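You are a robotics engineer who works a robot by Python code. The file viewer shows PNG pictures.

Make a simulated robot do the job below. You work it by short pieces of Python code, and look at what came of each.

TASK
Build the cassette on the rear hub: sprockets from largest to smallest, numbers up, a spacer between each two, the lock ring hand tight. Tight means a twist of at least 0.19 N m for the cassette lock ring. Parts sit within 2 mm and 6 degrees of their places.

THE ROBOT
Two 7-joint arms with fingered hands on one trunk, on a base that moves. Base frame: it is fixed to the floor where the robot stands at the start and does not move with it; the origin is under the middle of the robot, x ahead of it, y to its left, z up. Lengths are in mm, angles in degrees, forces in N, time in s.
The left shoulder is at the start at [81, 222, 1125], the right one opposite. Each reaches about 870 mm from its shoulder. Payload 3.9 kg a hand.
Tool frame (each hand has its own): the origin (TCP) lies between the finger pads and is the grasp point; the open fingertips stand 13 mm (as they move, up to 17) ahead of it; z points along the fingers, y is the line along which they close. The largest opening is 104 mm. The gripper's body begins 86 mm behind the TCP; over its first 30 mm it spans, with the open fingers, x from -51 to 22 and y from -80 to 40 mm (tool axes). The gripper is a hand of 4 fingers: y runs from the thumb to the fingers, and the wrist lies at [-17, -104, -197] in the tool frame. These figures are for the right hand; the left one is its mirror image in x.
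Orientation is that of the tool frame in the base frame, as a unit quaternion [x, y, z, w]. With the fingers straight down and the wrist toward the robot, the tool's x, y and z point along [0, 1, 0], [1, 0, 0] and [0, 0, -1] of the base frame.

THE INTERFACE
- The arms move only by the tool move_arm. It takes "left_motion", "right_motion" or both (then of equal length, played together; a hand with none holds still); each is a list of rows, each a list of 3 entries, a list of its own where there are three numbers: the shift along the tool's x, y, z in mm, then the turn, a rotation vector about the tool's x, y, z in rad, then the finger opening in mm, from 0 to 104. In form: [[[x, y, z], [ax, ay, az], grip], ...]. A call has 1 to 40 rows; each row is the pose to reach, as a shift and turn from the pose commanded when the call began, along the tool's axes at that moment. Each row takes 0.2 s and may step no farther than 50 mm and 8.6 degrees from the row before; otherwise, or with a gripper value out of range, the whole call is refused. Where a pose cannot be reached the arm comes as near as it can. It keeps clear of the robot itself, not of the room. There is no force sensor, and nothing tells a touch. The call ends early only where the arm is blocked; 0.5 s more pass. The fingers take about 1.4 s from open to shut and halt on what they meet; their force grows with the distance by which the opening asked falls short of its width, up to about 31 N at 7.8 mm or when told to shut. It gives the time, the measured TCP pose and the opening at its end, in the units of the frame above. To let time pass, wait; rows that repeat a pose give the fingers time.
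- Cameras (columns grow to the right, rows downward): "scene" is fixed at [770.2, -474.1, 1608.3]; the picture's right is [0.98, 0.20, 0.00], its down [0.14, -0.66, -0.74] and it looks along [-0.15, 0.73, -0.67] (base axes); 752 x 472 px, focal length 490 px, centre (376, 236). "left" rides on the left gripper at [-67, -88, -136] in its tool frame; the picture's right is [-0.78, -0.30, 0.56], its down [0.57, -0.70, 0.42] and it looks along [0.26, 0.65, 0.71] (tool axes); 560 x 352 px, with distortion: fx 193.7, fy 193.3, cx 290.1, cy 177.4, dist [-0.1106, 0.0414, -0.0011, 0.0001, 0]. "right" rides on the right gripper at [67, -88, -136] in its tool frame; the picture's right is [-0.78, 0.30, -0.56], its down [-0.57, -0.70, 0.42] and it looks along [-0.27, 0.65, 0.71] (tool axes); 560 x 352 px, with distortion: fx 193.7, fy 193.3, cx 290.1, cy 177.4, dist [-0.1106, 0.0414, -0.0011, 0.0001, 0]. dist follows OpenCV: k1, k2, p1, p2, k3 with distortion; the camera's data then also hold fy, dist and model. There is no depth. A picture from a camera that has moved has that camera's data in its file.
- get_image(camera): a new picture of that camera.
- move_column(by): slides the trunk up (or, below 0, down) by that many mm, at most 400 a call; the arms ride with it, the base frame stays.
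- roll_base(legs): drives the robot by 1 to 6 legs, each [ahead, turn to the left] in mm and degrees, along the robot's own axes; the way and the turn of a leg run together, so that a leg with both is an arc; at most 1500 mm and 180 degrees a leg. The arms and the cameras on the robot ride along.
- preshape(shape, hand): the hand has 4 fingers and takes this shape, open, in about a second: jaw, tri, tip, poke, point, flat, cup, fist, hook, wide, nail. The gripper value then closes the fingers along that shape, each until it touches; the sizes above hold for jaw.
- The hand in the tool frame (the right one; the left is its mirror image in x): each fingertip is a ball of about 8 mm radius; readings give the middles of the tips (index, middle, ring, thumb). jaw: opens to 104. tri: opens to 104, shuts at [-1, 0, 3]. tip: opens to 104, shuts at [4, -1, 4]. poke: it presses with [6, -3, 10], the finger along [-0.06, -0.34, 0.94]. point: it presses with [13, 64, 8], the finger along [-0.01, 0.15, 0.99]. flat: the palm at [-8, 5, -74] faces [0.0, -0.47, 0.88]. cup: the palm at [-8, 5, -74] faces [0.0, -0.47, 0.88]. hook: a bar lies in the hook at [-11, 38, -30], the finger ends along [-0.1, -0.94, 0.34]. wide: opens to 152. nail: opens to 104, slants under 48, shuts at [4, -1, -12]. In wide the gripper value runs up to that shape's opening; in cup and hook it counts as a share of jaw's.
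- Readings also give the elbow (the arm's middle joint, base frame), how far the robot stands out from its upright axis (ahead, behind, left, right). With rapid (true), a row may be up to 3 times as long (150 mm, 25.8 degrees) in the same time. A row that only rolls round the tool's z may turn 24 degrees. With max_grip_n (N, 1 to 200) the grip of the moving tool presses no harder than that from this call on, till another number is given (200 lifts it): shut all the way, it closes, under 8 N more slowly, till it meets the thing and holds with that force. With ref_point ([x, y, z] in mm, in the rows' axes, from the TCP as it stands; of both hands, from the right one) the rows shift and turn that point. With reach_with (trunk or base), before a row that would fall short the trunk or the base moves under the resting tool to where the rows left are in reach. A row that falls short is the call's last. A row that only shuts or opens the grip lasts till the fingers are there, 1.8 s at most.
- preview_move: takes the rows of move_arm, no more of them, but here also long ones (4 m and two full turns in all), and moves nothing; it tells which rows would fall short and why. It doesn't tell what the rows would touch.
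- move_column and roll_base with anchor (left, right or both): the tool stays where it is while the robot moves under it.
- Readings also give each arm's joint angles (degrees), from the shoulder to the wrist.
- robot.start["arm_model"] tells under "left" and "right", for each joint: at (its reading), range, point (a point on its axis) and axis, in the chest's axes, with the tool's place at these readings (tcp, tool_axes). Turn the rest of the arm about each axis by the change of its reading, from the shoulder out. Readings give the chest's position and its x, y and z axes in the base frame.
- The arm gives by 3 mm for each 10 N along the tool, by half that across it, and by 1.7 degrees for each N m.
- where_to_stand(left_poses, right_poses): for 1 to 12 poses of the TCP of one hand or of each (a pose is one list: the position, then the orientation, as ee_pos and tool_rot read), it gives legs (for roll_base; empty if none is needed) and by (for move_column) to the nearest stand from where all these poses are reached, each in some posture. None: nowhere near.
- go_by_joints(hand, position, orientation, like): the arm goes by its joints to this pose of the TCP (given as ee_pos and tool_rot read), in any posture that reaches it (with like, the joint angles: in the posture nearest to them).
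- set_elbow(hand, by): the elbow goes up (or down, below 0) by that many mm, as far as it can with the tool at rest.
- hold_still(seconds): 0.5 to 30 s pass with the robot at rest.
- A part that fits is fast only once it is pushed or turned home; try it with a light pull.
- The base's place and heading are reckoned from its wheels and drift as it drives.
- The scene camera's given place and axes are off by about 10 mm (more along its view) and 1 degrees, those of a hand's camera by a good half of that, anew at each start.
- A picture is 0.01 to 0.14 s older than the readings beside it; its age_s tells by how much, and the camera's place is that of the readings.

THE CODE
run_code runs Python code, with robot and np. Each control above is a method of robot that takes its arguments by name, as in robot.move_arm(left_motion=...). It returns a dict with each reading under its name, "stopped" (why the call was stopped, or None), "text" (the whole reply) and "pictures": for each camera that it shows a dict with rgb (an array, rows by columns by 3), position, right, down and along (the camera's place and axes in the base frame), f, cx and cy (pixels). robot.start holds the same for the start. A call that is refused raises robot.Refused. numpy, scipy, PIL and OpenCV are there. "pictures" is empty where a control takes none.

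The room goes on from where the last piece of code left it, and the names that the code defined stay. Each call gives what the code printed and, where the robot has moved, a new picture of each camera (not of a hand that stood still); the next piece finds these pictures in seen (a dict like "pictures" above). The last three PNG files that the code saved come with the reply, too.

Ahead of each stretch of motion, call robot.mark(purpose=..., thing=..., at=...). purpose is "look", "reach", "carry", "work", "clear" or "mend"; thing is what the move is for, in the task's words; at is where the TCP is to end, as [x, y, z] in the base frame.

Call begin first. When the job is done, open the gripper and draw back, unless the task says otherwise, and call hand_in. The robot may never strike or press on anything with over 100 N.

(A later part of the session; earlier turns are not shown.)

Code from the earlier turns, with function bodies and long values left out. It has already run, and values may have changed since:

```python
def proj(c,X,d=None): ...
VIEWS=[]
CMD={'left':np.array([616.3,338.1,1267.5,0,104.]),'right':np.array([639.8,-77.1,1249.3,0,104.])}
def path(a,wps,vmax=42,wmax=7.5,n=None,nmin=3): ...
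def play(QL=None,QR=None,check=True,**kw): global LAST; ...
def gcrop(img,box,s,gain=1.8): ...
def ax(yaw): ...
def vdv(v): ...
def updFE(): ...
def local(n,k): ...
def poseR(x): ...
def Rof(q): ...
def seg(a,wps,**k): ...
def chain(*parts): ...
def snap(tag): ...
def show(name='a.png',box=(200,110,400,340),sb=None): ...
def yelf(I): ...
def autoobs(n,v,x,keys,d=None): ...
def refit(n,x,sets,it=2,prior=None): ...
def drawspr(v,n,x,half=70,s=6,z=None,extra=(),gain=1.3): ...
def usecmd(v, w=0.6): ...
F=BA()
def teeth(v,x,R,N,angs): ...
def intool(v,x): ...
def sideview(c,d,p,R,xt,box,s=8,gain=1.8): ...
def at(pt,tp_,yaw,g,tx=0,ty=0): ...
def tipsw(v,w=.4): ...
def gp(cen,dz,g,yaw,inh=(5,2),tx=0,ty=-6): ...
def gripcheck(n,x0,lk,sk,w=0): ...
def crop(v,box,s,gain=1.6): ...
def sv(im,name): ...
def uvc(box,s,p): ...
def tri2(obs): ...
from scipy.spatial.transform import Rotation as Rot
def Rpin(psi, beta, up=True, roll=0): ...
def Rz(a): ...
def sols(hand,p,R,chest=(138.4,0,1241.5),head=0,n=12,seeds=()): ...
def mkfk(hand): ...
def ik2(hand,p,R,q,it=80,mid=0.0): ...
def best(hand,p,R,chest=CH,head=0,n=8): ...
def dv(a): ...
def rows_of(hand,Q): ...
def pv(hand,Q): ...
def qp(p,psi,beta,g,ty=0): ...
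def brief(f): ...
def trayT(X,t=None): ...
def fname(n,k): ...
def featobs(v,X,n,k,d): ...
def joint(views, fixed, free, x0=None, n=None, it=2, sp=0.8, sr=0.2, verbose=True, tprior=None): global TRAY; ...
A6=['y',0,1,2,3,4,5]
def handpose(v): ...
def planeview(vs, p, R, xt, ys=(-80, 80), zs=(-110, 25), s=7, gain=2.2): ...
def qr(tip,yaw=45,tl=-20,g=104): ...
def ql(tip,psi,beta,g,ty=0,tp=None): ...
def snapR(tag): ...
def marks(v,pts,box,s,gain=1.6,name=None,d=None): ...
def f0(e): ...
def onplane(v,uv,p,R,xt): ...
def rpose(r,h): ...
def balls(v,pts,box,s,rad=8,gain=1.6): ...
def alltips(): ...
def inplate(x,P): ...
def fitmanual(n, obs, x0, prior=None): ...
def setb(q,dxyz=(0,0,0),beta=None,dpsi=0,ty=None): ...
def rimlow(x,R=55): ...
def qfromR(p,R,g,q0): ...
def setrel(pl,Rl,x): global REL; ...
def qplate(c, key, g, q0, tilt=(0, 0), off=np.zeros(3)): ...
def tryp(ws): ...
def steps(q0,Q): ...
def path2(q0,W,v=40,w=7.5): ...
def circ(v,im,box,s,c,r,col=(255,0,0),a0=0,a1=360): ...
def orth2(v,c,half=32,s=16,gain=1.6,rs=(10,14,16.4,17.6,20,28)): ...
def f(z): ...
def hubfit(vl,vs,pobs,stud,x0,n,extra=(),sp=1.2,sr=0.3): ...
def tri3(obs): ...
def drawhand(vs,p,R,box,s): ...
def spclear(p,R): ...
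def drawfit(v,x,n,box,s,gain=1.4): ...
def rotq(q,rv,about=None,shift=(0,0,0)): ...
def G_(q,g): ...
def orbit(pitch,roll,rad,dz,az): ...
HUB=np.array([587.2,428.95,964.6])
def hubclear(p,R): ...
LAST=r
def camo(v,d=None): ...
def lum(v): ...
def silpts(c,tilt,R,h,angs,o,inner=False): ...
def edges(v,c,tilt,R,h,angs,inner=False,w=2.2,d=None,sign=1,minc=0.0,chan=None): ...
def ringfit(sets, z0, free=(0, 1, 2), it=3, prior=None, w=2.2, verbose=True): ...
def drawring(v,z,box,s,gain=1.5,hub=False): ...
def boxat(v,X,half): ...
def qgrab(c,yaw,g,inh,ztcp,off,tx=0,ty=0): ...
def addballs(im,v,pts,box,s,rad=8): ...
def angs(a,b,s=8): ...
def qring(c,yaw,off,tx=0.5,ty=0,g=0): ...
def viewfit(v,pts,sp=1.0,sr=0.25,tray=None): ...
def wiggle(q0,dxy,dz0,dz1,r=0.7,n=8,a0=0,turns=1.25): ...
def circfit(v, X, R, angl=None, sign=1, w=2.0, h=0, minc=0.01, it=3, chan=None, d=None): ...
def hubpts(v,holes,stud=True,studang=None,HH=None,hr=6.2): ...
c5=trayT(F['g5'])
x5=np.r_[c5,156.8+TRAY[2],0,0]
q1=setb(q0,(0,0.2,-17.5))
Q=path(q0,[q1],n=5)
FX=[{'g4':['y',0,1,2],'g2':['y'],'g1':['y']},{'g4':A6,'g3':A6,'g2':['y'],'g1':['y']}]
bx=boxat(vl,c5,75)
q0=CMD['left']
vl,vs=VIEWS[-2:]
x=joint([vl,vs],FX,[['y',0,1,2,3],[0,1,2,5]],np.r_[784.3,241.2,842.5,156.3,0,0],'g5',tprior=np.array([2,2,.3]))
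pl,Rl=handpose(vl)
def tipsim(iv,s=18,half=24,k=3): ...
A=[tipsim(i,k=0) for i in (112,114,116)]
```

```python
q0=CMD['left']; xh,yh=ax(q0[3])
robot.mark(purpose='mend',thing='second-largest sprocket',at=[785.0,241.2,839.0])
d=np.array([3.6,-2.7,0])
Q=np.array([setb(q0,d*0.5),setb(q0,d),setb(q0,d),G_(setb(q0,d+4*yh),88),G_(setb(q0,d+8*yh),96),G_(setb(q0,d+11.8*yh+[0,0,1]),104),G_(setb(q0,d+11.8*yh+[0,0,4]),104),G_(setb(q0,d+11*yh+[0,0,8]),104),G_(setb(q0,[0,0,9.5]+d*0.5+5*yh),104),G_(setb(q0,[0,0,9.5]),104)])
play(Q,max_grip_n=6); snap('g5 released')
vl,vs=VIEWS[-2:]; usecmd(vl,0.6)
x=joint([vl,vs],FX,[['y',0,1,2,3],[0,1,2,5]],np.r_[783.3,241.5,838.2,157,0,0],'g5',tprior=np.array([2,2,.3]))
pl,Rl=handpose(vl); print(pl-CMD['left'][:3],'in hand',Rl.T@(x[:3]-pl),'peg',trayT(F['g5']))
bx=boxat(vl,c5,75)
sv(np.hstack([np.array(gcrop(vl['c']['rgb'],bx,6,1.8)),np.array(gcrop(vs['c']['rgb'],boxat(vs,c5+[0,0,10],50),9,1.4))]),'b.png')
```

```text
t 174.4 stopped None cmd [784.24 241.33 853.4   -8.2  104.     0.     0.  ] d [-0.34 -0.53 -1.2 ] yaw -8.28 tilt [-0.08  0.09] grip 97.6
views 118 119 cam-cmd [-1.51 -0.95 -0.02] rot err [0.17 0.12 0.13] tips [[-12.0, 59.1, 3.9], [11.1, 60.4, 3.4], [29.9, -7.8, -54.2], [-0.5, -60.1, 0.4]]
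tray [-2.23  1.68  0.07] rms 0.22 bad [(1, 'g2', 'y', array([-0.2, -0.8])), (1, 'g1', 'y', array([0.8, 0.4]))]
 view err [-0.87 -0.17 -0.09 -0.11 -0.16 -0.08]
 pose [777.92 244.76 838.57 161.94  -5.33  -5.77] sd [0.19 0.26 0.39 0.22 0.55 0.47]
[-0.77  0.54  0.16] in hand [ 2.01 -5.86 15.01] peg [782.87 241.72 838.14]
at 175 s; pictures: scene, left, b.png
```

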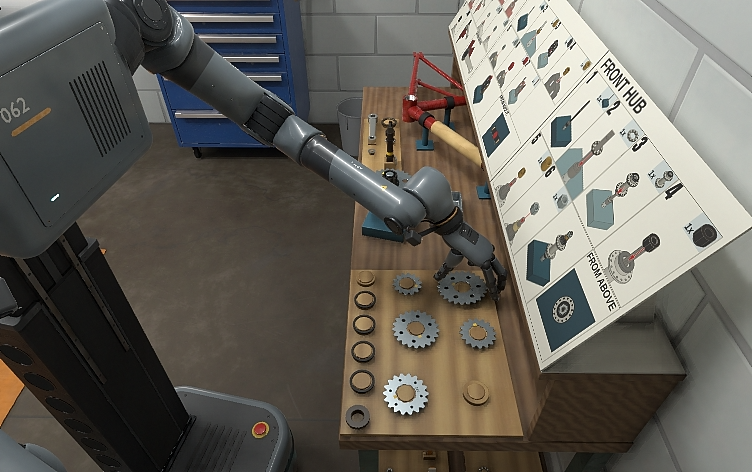

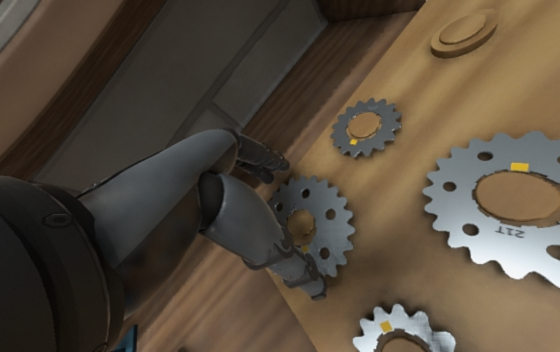

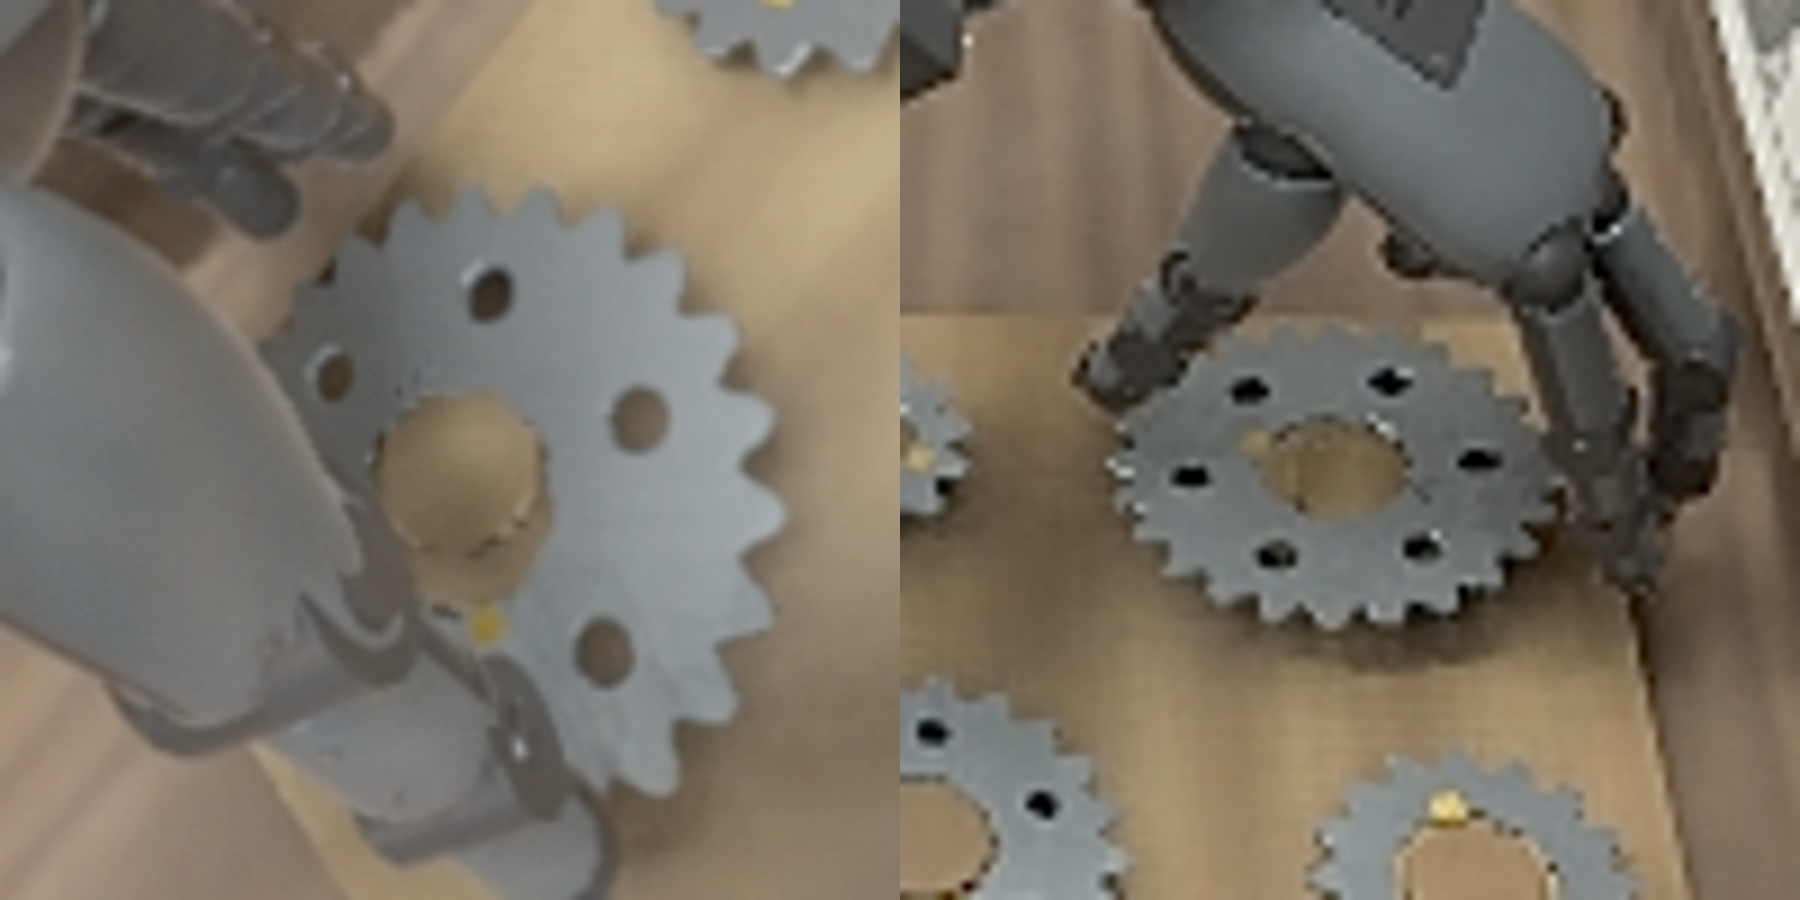

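```python
X5=x.copy()
for i,v in enumerate(VIEWS[:104]):
    if v['cam']=='left' and 'r' in v:
        r=v['r']; print(i,v['tag'],r['left_shape'],np.round(v['cmd'],1),r['left_grip_width'],r['left_fingertips'])
for yw in (47,60,75,85,100):
    qa=np.r_[778,245,856,yw,104,0,0]; qb=setb(qa,(0,0,-17)); qc=np.r_[700,260,900,yw,104,0,0]; qd=np.r_[587,429,985,yw+15,104,0,0]; qe=setb(qd,(0,0,-30))
    print(yw,tryp(np.array([qa,qb,qc,qd,qe])))
```

```text
8 low6 wide [824.8   9.2 847.  -15.  127. ] 116.9 [[-12.8, 68.0, -2.6], [11.0, 70.4, -3.1], [35.9, 71.6, -6.9], [0.0, -67.1, -2.0]]
10 grip6 wide [825.7   9.  834.3 -15.    0. ] 119.9 [[-12.3, 60.8, 2.9], [10.0, 66.5, 1.1], [33.8, 55.8, 1.3], [0.4, -72.6, -5.5]]
12 lift6 wide [825.7   9.  862.  -15.    0. ] 67.9 [[-10.5, 30.8, 4.5], [11.6, 37.6, 4.3], [34.1, 45.9, 0.5], [-0.4, -45.3, 4.4]]
16 mend0 wide [808.4  16.7 832.4  -9.6 130.   -1.5   0. ] 130.4 [[-14.8, 70.9, -4.4], [10.1, 72.0, -3.9], [36.1, 71.7, -7.8], [0.6, -73.7, -4.7]]
18 mend1 wide [822.4  11.3 838.3  -9.6 130.   -1.5   0. ] 129.9 [[-14.8, 70.9, -4.4], [10.1, 72.0, -3.9], [36.1, 71.7, -7.8], [-1.1, -70.9, -4.5]]
20 poke0 poke [814.7  22.6 866.5  -9.6 130.    0.    0. ] 0.0 [[-5.9, -3.9, 1.2], [11.1, -2.5, -39.6], [30.3, -7.0, -47.9], [-17.8, 1.8, -34.0]]
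22 poke1 poke [843.4  16.5 846.   -9.6 104.    0.    0. ] 0.0 [[-6.1, -3.1, 1.3], [11.2, -3.9, -46.6], [30.9, -6.7, -54.1], [-7.0, -3.3, -40.6]]
24 poke2 poke [838.8  17.4 848.3  -9.6 104.    0.    0. ] 0.0 [[-7.7, -0.2, 3.3], [11.2, -3.9, -46.6], [30.9, -6.7, -54.1], [-7.0, -3.3, -40.6]]
26 poke3 poke [864.9   8.4 849.   -9.6 104.    0.    0. ] 0.0 [[-7.4, -1.2, 3.2], [11.2, -3.9, -46.6], [30.9, -6.7, -54.1], [-7.0, -3.3, -40.6]]
28 low6b wide [832.6   9.9 838.5  -6.2 127.   -1.7   0. ] 127.1 [[-13.6, 70.0, -4.0], [11.1, 71.4, -3.2], [35.8, 71.4, -6.9], [0.4, -72.7, -5.2]]
30 grip6b wide [834.4   9.7 838.9  -6.2 100.   -1.7   0. ] 106.7 [[-11.7, 58.4, 2.2], [10.8, 59.5, 3.7], [34.0, 52.4, 0.2], [0.2, -66.0, -1.2]]
32 lift6b wide [834.4   9.7 845.9  -6.2 100.   -1.7   0. ] 75.2 [[-9.9, 37.0, 4.7], [10.7, 38.9, 4.0], [34.2, 46.3, 1.1], [1.1, -41.9, 5.0]]
34 poke4 poke [839.8  16.7 868.6  -6.2 104.   -0.    0. ] 0.0 [[-5.4, -7.0, -0.5], [11.5, -2.2, -40.3], [30.3, -6.9, -50.6], [-18.3, 2.9, -34.2]]
36 poke5 poke [808.2  19.8 850.3  -6.2 104.    0.    0. ] 0.0 [[-5.4, -7.0, -0.5], [11.4, -3.4, -46.5], [29.6, -6.8, -53.9], [-17.9, 2.9, -32.7]]
38 thumb0 wide [882.4   5.7 864.2  -6.2  74.   -4.    0. ] 72.2 [[-10.8, 44.0, 3.8], [11.1, 44.8, 4.6], [32.8, 44.7, -0.3], [-0.2, -45.6, 3.5]]
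40 thumb1 wide [851.1   6.2 854.6  -6.2  74.   -4.    0. ] 74.8 [[-10.8, 44.0, 3.8], [11.1, 44.8, 4.6], [32.8, 44.7, -0.3], [-0.5, -47.2, 2.6]]
42 thumb2 wide [865.7   5.6 847.3  -6.2  98.    4.9   0. ] 103.8 [[-12.3, 56.2, 3.9], [12.0, 57.3, 4.6], [34.8, 56.4, 0.6], [-1.5, -52.9, 1.7]]
44 push1 wide [833.7  11.  846.7  -6.2  98.    4.9   0. ] 93.5 [[-11.2, 54.7, 3.8], [12.0, 57.3, 4.6], [34.8, 56.4, 0.6], [0.3, -57.6, 1.8]]
46 push2 wide [810.5  24.8 847.4 -28.   98.   -6.3   0. ] 93.5 [[-11.2, 54.7, 3.8], [12.0, 57.3, 4.6], [34.8, 56.4, 0.6], [0.3, -57.6, 1.8]]
48 push3 wide [825.4  16.6 847.7 -28.   98.   -6.3   0. ] 92.7 [[-11.2, 54.7, 3.8], [12.0, 57.3, 4.6], [34.8, 56.4, 0.6], [0.0, -57.6, 1.4]]
50 low6c wide [818.9  10.4 836.1 -12.  152.    5.4   3. ] 151.5 [[-15.0, 82.9, -14.2], [11.7, 83.9, -12.6], [37.3, 83.1, -17.3], [-0.1, -84.1, -14.2]]
52 grip6c wide [815.4  11.1 836.8 -12.    0.    6.1   3. ] 115.0 [[-12.6, 64.8, -2.0], [10.6, 66.9, 0.9], [36.1, 65.6, -2.8], [-0.3, -54.6, 1.6]]
54 low6d wide [825.2   8.1 840.7 -12.  126.    0.   -6. ] 126.3 [[-13.7, 68.9, -3.5], [10.5, 70.6, -2.6], [36.4, 70.7, -6.1], [0.1, -71.0, -4.0]]
56 grip6d wide [822.5   8.6 839.  -12.    0.    0.   -6. ] 107.3 [[-12.2, 56.7, 3.8], [10.7, 59.7, 3.2], [33.7, 53.0, 0.1], [0.3, -64.9, -1.3]]
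58 grip6e wide [822.5   8.6 838.  -12.    0.    0.   -6. ] 106.1 [[-12.2, 56.7, 3.8], [9.7, 60.1, 3.5], [34.4, 52.6, 0.2], [0.2, -64.5, -2.3]]
60 grip6f wide [822.5   8.6 838.  -12.  115.    0.   -6. ] 111.3 [[-11.7, 60.0, 2.2], [10.9, 64.5, 1.0], [34.2, 57.6, 1.2], [0.0, -66.5, -2.3]]
62 level wide [823.    8.6 837.  -12.  122.   -1.2   0. ] 121.4 [[-13.9, 68.1, -1.5], [10.7, 68.9, -1.8], [35.7, 69.6, -5.1], [-1.5, -69.6, -4.1]]
64 close4 wide [823.3   8.5 835.9 -12.    0.   -0.8   0. ] 118.1 [[-11.9, 58.7, 3.2], [10.4, 63.0, 3.3], [33.5, 51.3, -0.2], [0.1, -74.4, -6.1]]
66 close5 wide [821.5   8.9 839.8 -12.  105.   -0.3  -1. ] 111.8 [[-11.7, 59.0, 1.8], [11.2, 62.0, 3.2], [33.8, 54.9, 0.0], [-0.9, -64.1, -2.2]]
68 lift4 wide [821.5   8.9 843.8 -12.  105.   -0.3  -1. ] 112.4 [[-12.5, 57.2, 3.6], [11.1, 60.9, 3.3], [34.5, 52.8, -0.1], [-0.3, -63.2, -1.6]]
70 close7 wide [825.5   8.1 839.  -12.  100.   -1.7  -1.5] 111.6 [[-12.3, 58.6, 3.0], [10.2, 63.6, 2.7], [34.6, 55.6, -0.3], [-0.2, -64.6, -1.5]]
72 lift7 wide [823.1   8.6 844.  -12.  100.   -1.7  -1.5] 108.8 [[-10.8, 50.9, 4.8], [11.3, 62.0, 1.9], [33.8, 55.5, 0.0], [-0.1, -57.9, 1.4]]
74 tri tri [ 760.   26.  918. -185.  104.   48.    0.] 101.6 [[-11.5, 59.2, 2.9], [11.4, 60.5, 4.2], [30.0, -6.7, -49.3], [-0.5, -59.7, 0.5]]
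76 prepinch tri [ 770.4   21.7  872.8 -186.    18.    42.     0. ] 18.1 [[-7.5, 16.1, 3.3], [11.3, 16.5, 3.8], [30.1, -6.8, -54.2], [-0.3, -18.2, 3.1]]
78 pin tri [ 778.    32.   852.1 -190.    18.    42.     0. ] 18.1 [[-7.4, 16.5, 4.1], [10.5, 15.0, 2.1], [30.1, -6.8, -54.2], [-0.3, -18.2, 3.1]]
80 under tri [ 800.    28.1  853.8 -190.    32.    35.     0. ] 32.0 [[-8.8, 24.2, 4.0], [11.1, 24.3, 3.8], [30.1, -6.8, -54.2], [0.5, -24.2, 2.1]]
82 pinch tri [ 793.1   25.   857.5 -190.     0.    46.     0. ] 7.6 [[-7.9, 10.5, 2.8], [11.7, 10.6, 3.2], [30.2, -5.5, -63.9], [-1.4, -1.3, -2.0]]
84 lift tri [ 787.1   26.   881.5 -190.     0.    60.     0. ] 7.1 [[-7.9, 10.5, 2.8], [11.4, 7.5, 2.3], [30.2, -5.5, -63.9], [-1.6, -2.3, -0.9]]
86 hublook tri [ 633.9  347.2 1000.1 -213.9    0.    76.4  -13.8] 7.0 [[-7.9, 10.5, 2.8], [10.7, 8.3, 3.3], [30.2, -5.5, -63.9], [-0.8, -3.2, -1.6]]
88 hover6 tri [ 591.5  470.1  976.7 -270.9    0.    79.4  -10.4] 6.0 [[-7.9, 10.5, 2.8], [11.3, 6.2, 1.6], [30.2, -5.5, -63.9], [-2.2, -3.7, -0.9]]
90 hover6b tri [ 588.7  468.6  974.3 -275.9    0.    80.7  -20.2] 6.2 [[-7.9, 10.5, 2.8], [11.3, 6.2, 1.6], [30.2, -5.5, -63.9], [-2.2, -3.7, -0.9]]
92 thread6 tri [ 589.1  468.8  964.3 -275.9    0.    80.7  -20.2] 6.4 [[-7.9, 10.5, 2.8], [11.3, 6.2, 1.6], [30.2, -5.5, -63.9], [-2.2, -3.7, -0.9]]
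94 hook6 tri [ 589.4  470.8  963.3 -275.9    0.    80.7  -20.2] 6.4 [[-7.9, 10.5, 2.8], [11.3, 6.2, 1.6], [30.2, -5.5, -63.9], [-2.2, -3.7, -0.9]]
96 slide6 tri [ 589.4  470.2  945.3 -276.8    0.    72.6  -19.8] 5.1 [[-7.9, 10.5, 2.8], [11.3, 6.2, 1.6], [30.2, -5.5, -63.9], [-2.2, -3.7, -0.9]]
98 clear6 tri [ 499.6  482.  1034.9 -212.8   24.    47.8   -6.2] 25.7 [[-8.1, 19.7, 5.1], [11.5, 19.2, 4.1], [30.3, -6.6, -54.5], [0.2, -21.4, 2.7]]
100 sp1pre tri [580. 230. 915. -15.  24.   0.   0.] 25.7 [[-8.1, 19.7, 5.1], [11.5, 19.2, 4.1], [30.3, -6.6, -54.5], [0.2, -21.4, 2.7]]
102 sp1grip tri [579.5 229.3 841.8 -15.    0.    0.5   0. ] 38.2 [[-9.3, 24.6, 4.3], [10.7, 20.6, 5.0], [30.3, -6.6, -54.5], [0.4, -33.8, 2.9]]
47 every row is in reach
60 every row is in reach
75 every row is in reach
85 every row is in reach
100 every row is in reach
at 177 s; pictures: scene
```

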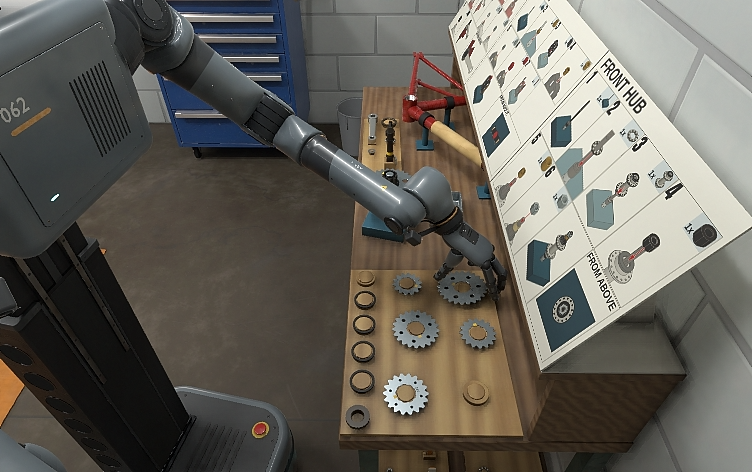

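```python
snap('g5 leaning'); vl,vs=VIEWS[-2:]; usecmd(vl,0.6)
x=joint([vl,vs],FX,[['y',0,1,2,3],[0,1,2,3,4,5]],X5,'g5',tprior=np.array([1,1,.3])); X5=x.copy()
def grabq(x,yaw,dth,dfi,cy=0.3,cx=0,g=104,off=np.zeros(3),span=58.5,tz=(1.4,3.6)):
    # hand pose with thumb / finger centres dth / dfi below the plate's top, rolled with the plate
    Rp=Rot.from_rotvec(np.radians([x[4],x[5],0])).as_matrix()
    a=np.degrees(np.arctan2((dfi-tz[1])-(dth-tz[0]),2*span))
    R=Rp@Rof(np.r_[0,0,0,yaw,0,a,0]); h=((dfi-tz[1])+(dth-tz[0]))/2
    p=x[:3]-Rp[:,2]*h-R@np.array([cx,cy,0])
    return qfromR(p-off,R,g,np.r_[0,0,0,yaw,g,0,0])
TIPS=np.array([[-11.9,59,3.6],[11,60.2,3.6],[-0.2,-60,1.2]])
for yw,dth in ((X5[3]-90,4.0),(X5[3]-75,5.5)):
    q=grabq(X5,yw,dth,0.8); T=q[:3]+TIPS@Rof(q).T
    n=np.array([-0.207,0.978]); print(q,'\n',np.round(T,1),'beyond edge',np.round((T[:,:2]-[723.4,279.4])@n,1),'\n',np.round(inplate(X5,T),1),'cam',q[:3]+Rof(q)@[-67,-88,-136])
sv(orth2(vs,np.r_[X5[:2],828.3],half=75,s=6,gain=1.2,rs=(45,51,58)),'a.png')
```

```text
views 120 121 cam-cmd [-1.33 -1.19  0.16] rot err [0.19 0.13 0.16] tips [[-12.0, 59.1, 3.9], [11.1, 60.4, 3.4], [29.9, -7.8, -54.2], [-0.5, -60.1, 0.4]]
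tray [-2.21  1.69  0.05] rms 0.22 bad [(1, 'g3', 'y', array([-0.6,  0.2])), (1, 'g2', 'y', array([-0.2, -0.8])), (1, 'g1', 'y', array([0.9, 0.4]))]
 view err [-0.9  -0.53  0.07 -0.1  -0.12 -0.08]
 pose [778.   244.77 838.64 161.78  -5.14  -5.87] sd [0.16 0.26 0.37 0.2  0.47 0.44]
[777.9  244.5  838.74  71.94 104.     0.41  -7.18] 
 [[807.9 296.8 836.2]
 [786.6 304.9 833.4]
 [759.6 187.3 838. ]] beyond edge [ -0.5  11.9 -97.5] 
 [[  60.    60.3   -0.8]
 [  61.    82.2   -0.7]
 [  60.2 -108.    -3.9]] cam [797.93 146.47 982.68]
[778.05 244.42 838.01  86.96 104.     1.44  -6.14] 
 [[793.5 302.6 834.2]
 [770.8 305.  831.7]
 [775.1 184.5 838.3]] beyond edge [   8.2   15.2 -103.5] 
 [[ 60.   75.3  -0.8]
 [ 61.   97.2  -0.7]
 [ 60.1 -93.   -5.4]] cam [825.43 157.29 982.55]
at 179 s; pictures: a.png
```

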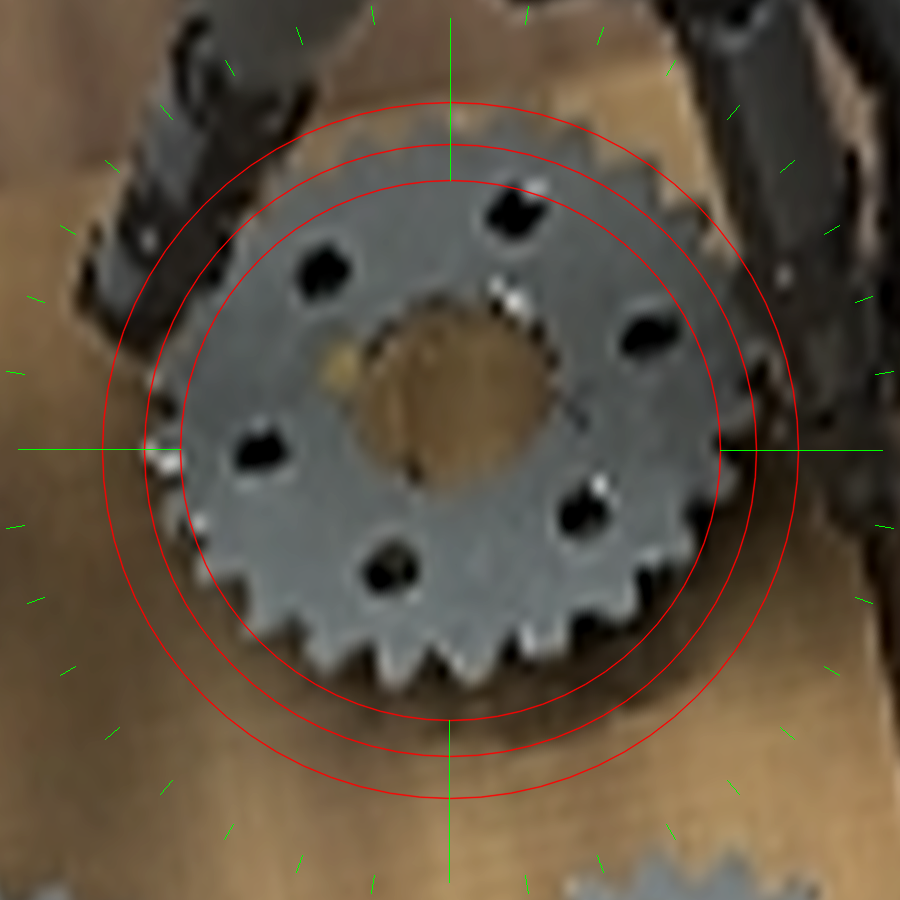

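```python
off=np.array([-0.7,0.3,0.6])
qg=grabq(X5,X5[3]-105,2.3,0.2,cy=0.0,off=off); T=qg[:3]+off+TIPS@Rof(qg).T
print(qg,np.round(T,1),np.round(inplate(X5,T),1))
qh=qg.copy(); qh[:3]-=Rof(qg)[:,2]*15
q0=CMD['left']; qm=(q0+qh)/2; qm[2]=861; qa=q0+(qh-q0)*0.15; qa[2]=859; qb=q0+(qh-q0)*0.85; qb[2]=858
Q=path2(q0,[qa,qm,qb,qh]); print(len(Q),[np.round(inplate(X5,q[:3]+TIPS@Rof(q).T)[:,2].min(),1) for q in Q]); print(tryp(np.vstack([Q,qg])))
robot.mark(purpose='mend',thing='second-largest sprocket',at=[float(a) for a in qg[:3]])
play(Q); snap('g5 hover2'); vl,vs=VIEWS[-2:]; usecmd(vl,0.6)
sv(gcrop(vl['c']['rgb'],(0,0,560,352),2.5,1.7),'b.png')
```

```text
[778.57 244.58 839.28  56.92 104.    -1.01  -7.73] [[820.3 287.7 839. ]
 [802.  301.1 835.9]
 [745.5 194.4 837.7]] [[  60.3   45.4   -0.2]
 [  61.3   67.1   -0.1]
 [  59.9 -123.    -2.2]]
11 [np.float64(4.9), np.float64(8.7), np.float64(10.9), np.float64(12.6), np.float64(14.2), np.float64(15.3), np.float64(15.9), np.float64(16.0), np.float64(15.8), np.float64(13.7), np.float64(12.1)]
every row is in reach
t 183.8 stopped None cmd [776.74 245.46 854.14  56.92 104.    -1.01  -7.73] d [-1.04 -0.16 -0.54] yaw 57.11 tilt [ 6.95 -3.49] grip 97.6
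views 122 123 cam-cmd [-1.31 -1.09  1.32] rot err [-0.01 -0.03 -0.07] tips [[-12.0, 59.1, 3.9], [11.1, 60.4, 3.4], [29.9, -7.8, -54.2], [-0.5, -60.1, 0.4]]
at 184 s; pictures: scene, left, b.png
```

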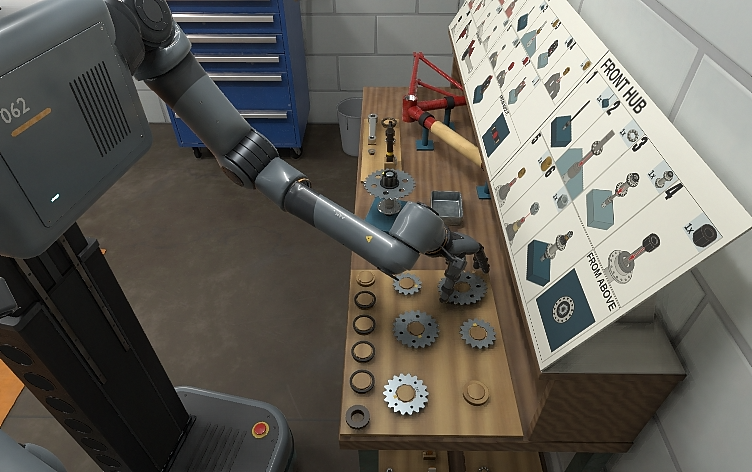

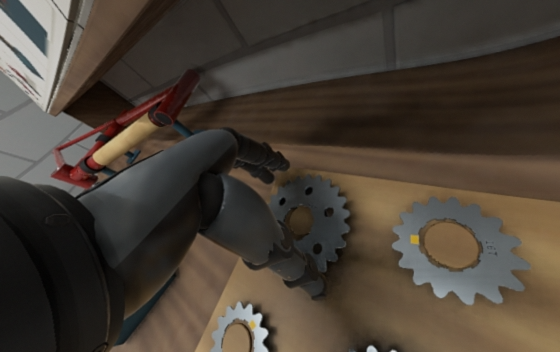

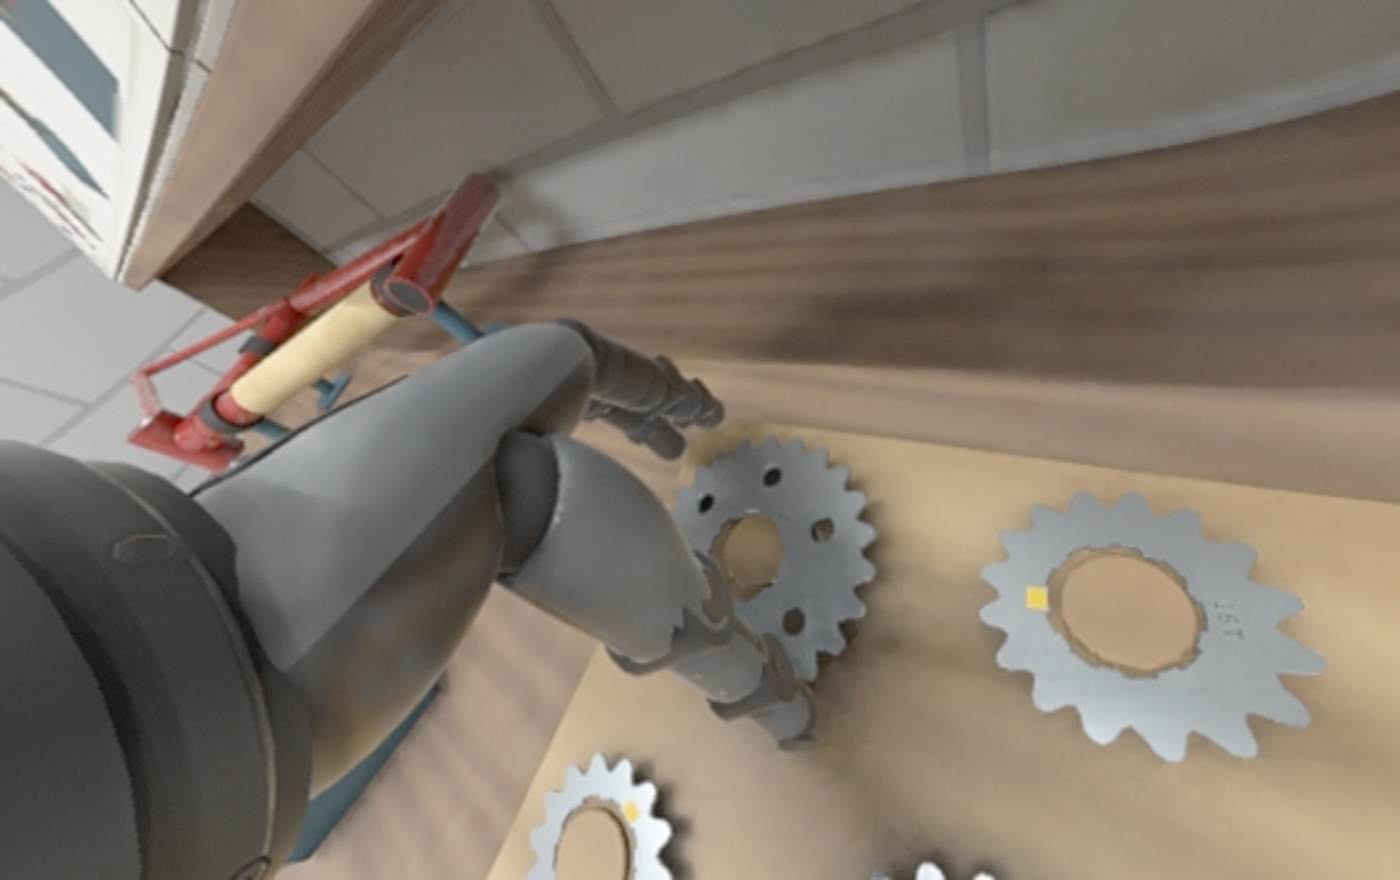

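```python
FX=[{'g2':['y'],'g1':['y']},{'g4':[0,1,2,4,5],'g3':A6,'g2':['y']}]
print({k:np.round(proj(vl['c'],X5[:3]+poseR(X5)@local('g5',k),vdv(vl))[0]*2.5) for k in range(6)})
x=joint([vl,vs,VIEWS[120],VIEWS[121]],FX+[{'g4':['y',0,1,2],'g2':['y'],'g1':['y']},{'g4':A6,'g3':A6,'g2':['y'],'g1':['y']}],[[1,2,3,4],[2,3],['y',0,1,2,3],[0,1,2,3,4,5]],X5,'g5',tprior=np.array([.5,.5,.2]))
pl,Rl=handpose(vl); print(pl-CMD['left'][:3],np.degrees(Rot.from_matrix(Rof(CMD['left']).T@Rl).as_rotvec()),'in hand',Rl.T@(x[:3]-pl))
T=pl+TIPS@Rl.T; print(np.round(inplate(x,T),1)); X5=x.copy()
bx=boxat(vl,x[:3],70)
sv(np.hstack([addballs(drawfit(vl,x,'g5',bx,6,2.0),vl,T,bx,6),np.array(gcrop(vs['c']['rgb'],boxat(vs,HUB-[0,0,15],30),14,1.6))]),'a.png')
```

```text
{0: array([717., 634.]), 1: array([797., 615.]), 2: array([826., 524.]), 3: array([775., 471.]), 4: array([709., 498.]), 5: array([680., 572.])}
tray [-2.13  1.62  0.02] rms 0.22 bad [(1, 'g3', 'y', array([-0.6,  0.2])), (1, 'g2', 'y', array([-0.2, -0.8])), (3, 'g3', 'y', array([-0.6,  0.2])), (3, 'g2', 'y', array([-0.1, -0.7])), (3, 'g1', 'y', array([0.9, 0.4]))]
 view err [ 1.08 -1.7  -1.09  0.07  0.12 -0.14]
 view err [-0.85 -0.54  0.14 -0.06 -0.12 -0.08]
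 pose [777.96 244.55 838.87 161.76  -5.22  -6.03] sd [0.14 0.22 0.31 0.16 0.33 0.37]
[ 0.96 -1.58  0.85] [-0.03 -0.23 -0.08] in hand [ 2.38  0.42 15.95]
[[  59.8   43.1   14.5]
 [  59.9   65.1   14.5]
 [  61.  -120.7   12.5]]
at 184 s; pictures: a.png
```

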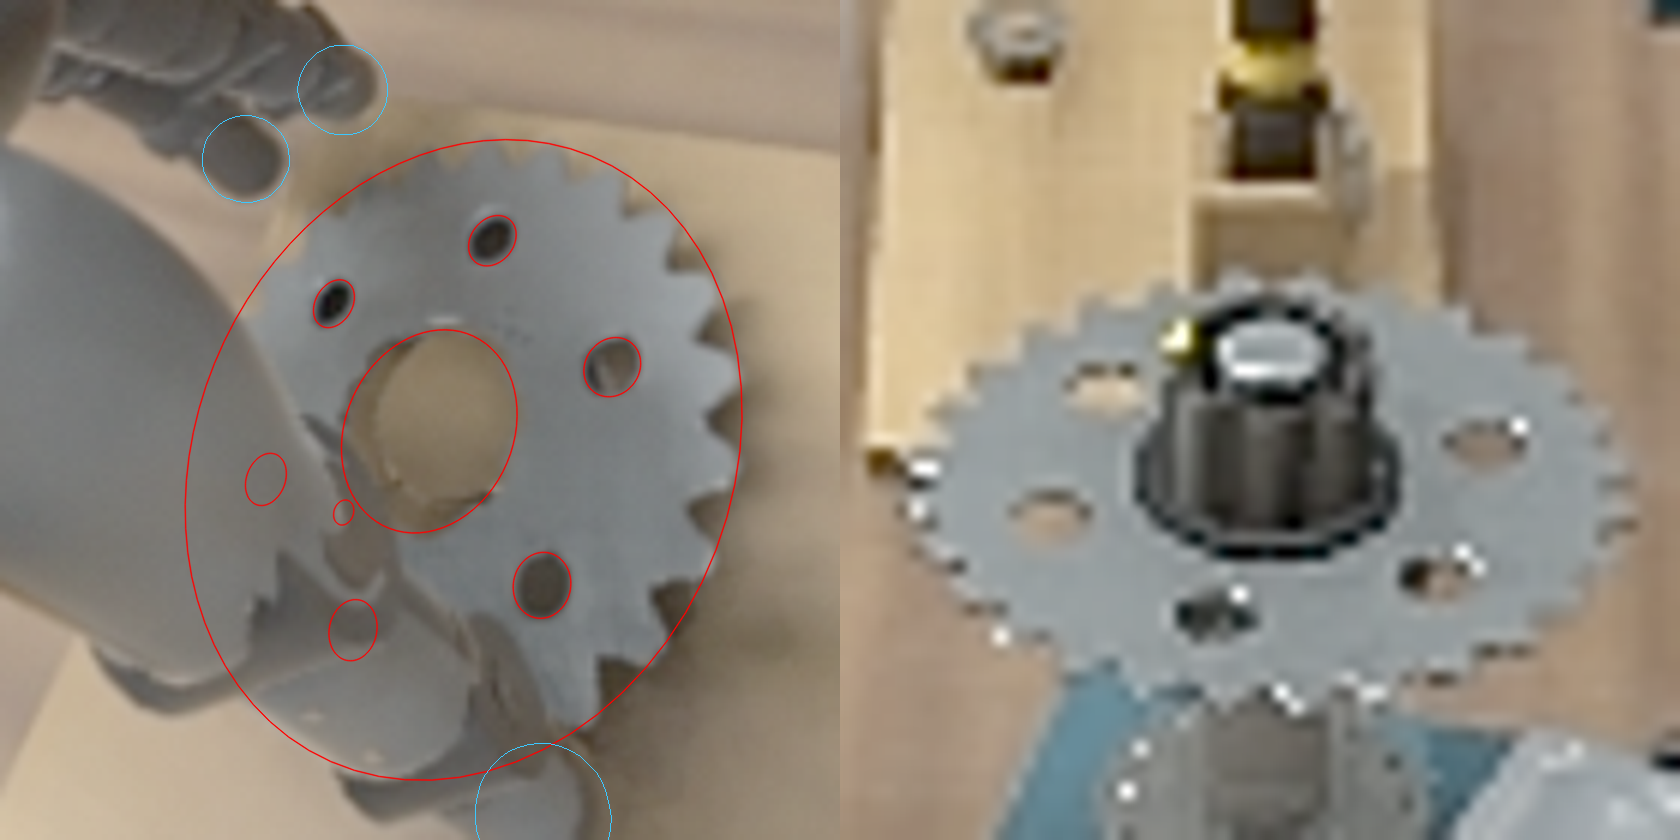

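```python
q0=CMD['left']; R0=Rof(q0); qg=q0.copy(); qg[:3]+=R0@[1.9,0.3,14.8]
qm=q0.copy(); qm[:3]+=R0@[1.7,0.3,5]
play(path(q0,[qm,qg],n=5))
play(np.array([G_(qg,0),G_(qg,0),G_(qg,0)]),max_grip_n=12); snap('g5 closed2')
vl,vs=VIEWS[-2:]; usecmd(vl,0.6)
def platefit(n,x0,kl,ks,FX,tp=(1,1,.2),half=75,gain=2.0,sp=0.8):
    x=joint([vl,vs],FX,[kl,ks],x0,n,tprior=np.array(tp),sp=sp,it=3)
    pl,Rl=handpose(vl); Rr=Rl.T@poseR(x); nn=Rr[:,2]
    print('true-cmd',pl-CMD['left'][:3],'in hand',Rl.T@(x[:3]-pl),'normal in tool (deg)',np.degrees(nn[:2]))
    T=pl+np.array(vl['r']['left_fingertips'])[[0,1,3]]@Rl.T; print(np.round(inplate(x,T),1))
    bx=boxat(vl,x[:3],half)
    sv(np.hstack([drawfit(vl,x,n,bx,450/half,gain),np.array(gcrop(vs['c']['rgb'],boxat(vs,x[:3]+[0,0,10],50),9,1.5))]),'a.png')
    return x
x=platefit('g5',X5,[1,2,3,4],[2,3],FX)
```

```text
t 187.6 stopped None cmd [777.14 245.88 839.23  56.92 104.    -1.01  -7.73] d [-0.14 -0.08  2.87] yaw 57.00 tilt [ 7.19 -3.09] grip 97.6
t 189.0 stopped None cmd [777.14 245.88 839.23  56.92   0.    -1.01  -7.73] d [-0.44  0.32  1.67] yaw 56.90 tilt [ 7.22 -2.99] grip 94.8
views 124 125 cam-cmd [-0.83 -0.12  3.03] rot err [-0.41 -0.01  0.13] tips [[-12.6, 55.2, 4.7], [10.4, 53.2, 3.8], [29.9, -7.8, -54.2], [-0.5, -60.1, 0.4]]
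tray [-2.    1.54 -0.02] rms 0.17 bad [(1, 'g3', 'y', array([-0.6,  0.2])), (1, 'g2', 'y', array([-0. , -0.7]))]
 view err [ 0.78 -2.95 -1.86  0.1   0.12 -0.09]
 pose [778.39 245.42 838.74 162.42  -5.77  -7.25] sd [0.23 0.52 0.79 0.23 0.49 0.73]
true-cmd [ 1.9  -1.16  3.02] in hand [1.4  0.15 3.35] normal in tool (deg) [1.32 2.32]
[[  56.8   42.3    0.6]
 [  53.8   66.2    1.9]
 [  60.4 -121.6    0.5]]
at 189 s; pictures: scene, left, a.png
```

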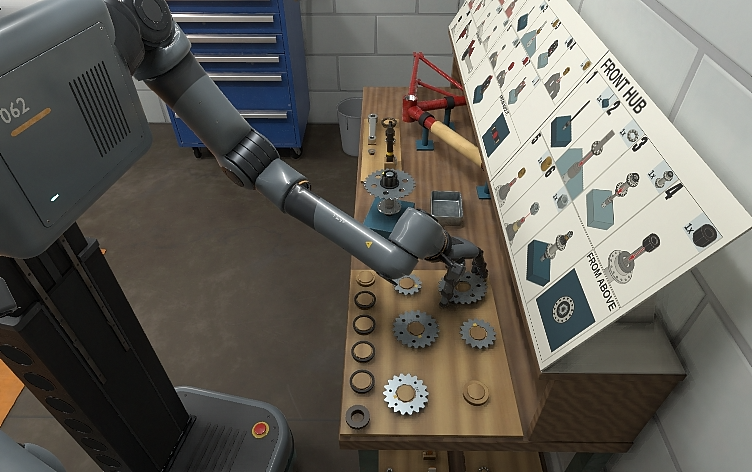

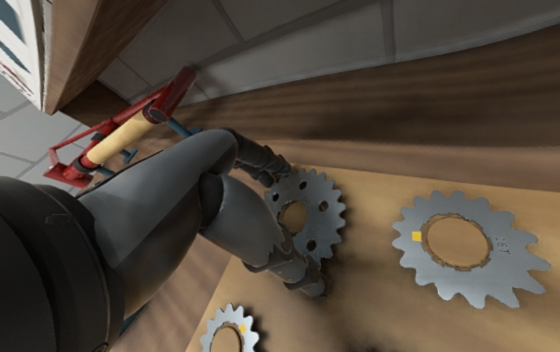

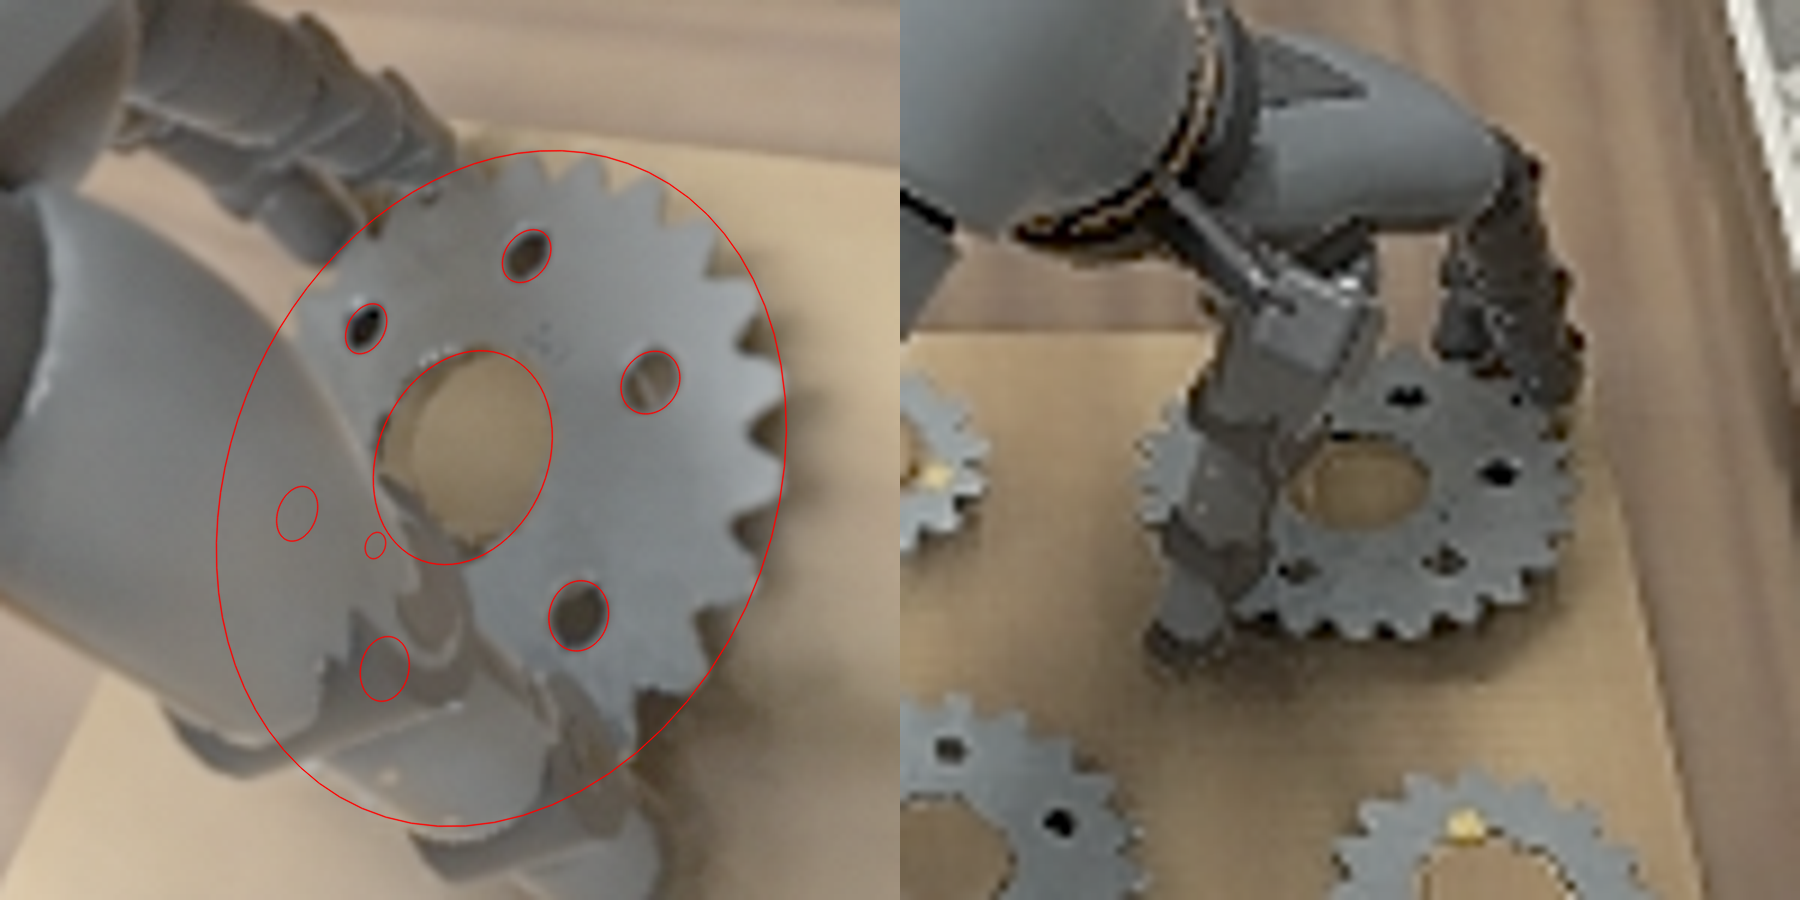

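```python
def holepx(v,x,n,ks):
    return np.array([featobs(v,x[:3]+poseR(x)@local(n,k),n,k,v.get('d',vdv(v)))[0] for k in ks])
P0=holepx(vl,x,'g5',[1,2,3,4]); print(P0)
q0=CMD['left']
play(np.array([setb(q0,(0,0,1.2)),setb(q0,(0,0,2.4)),setb(q0,(0,0,3.2)),setb(q0,(0,0,3.2))]),max_grip_n=12); snap('g5 ease')
vl,vs=VIEWS[-2:]; usecmd(vl,0.6)
x=platefit('g5',x,[1,2,3,4],[2,3],FX); print(holepx(vl,x,'g5',[1,2,3,4])-P0)
```

```text
[[310.88 245.05]
 [322.62 206.11]
 [302.27 185.18]
 [275.35 197.14]]
t 190.3 stopped None cmd [777.14 245.88 842.43  56.92   0.    -1.01  -7.73] d [0.06 0.12 1.87] yaw 57.00 tilt [ 7.19 -3.09] grip 91.2
views 126 127 cam-cmd [ 0.71 -2.49  4.06] rot err [-0.16 -0.2  -0.02] tips [[-10.7, 48.0, 5.4], [10.9, 50.9, 5.0], [29.5, -4.4, -64.5], [0.3, -50.7, 3.9]]
tray [-2.19  1.58  0.08] rms 0.2 bad [(1, 'g2', 'y', array([-0.2, -0.8]))]
 view err [ 0.51 -1.86 -2.8   0.11  0.13 -0.17]
 pose [781.31 251.8  836.18 162.08  -9.66  -1.12] sd [0.26 0.67 0.98 0.24 0.52 0.67]
true-cmd [ 1.14 -2.47  3.48] in hand [3.41 8.47 9.53] normal in tool (deg) [-1.89  8.66]
[[  40.8   36.5   10.5]
 [  42.    67.    10.6]
 [  59.4 -120.7   -3.3]]
[[-3.86 -8.01]
 [-2.11 -3.7 ]
 [ 0.68 -1.03]
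 [ 1.91 -1.84]]
at 190 s; pictures: scene, left, a.png
```

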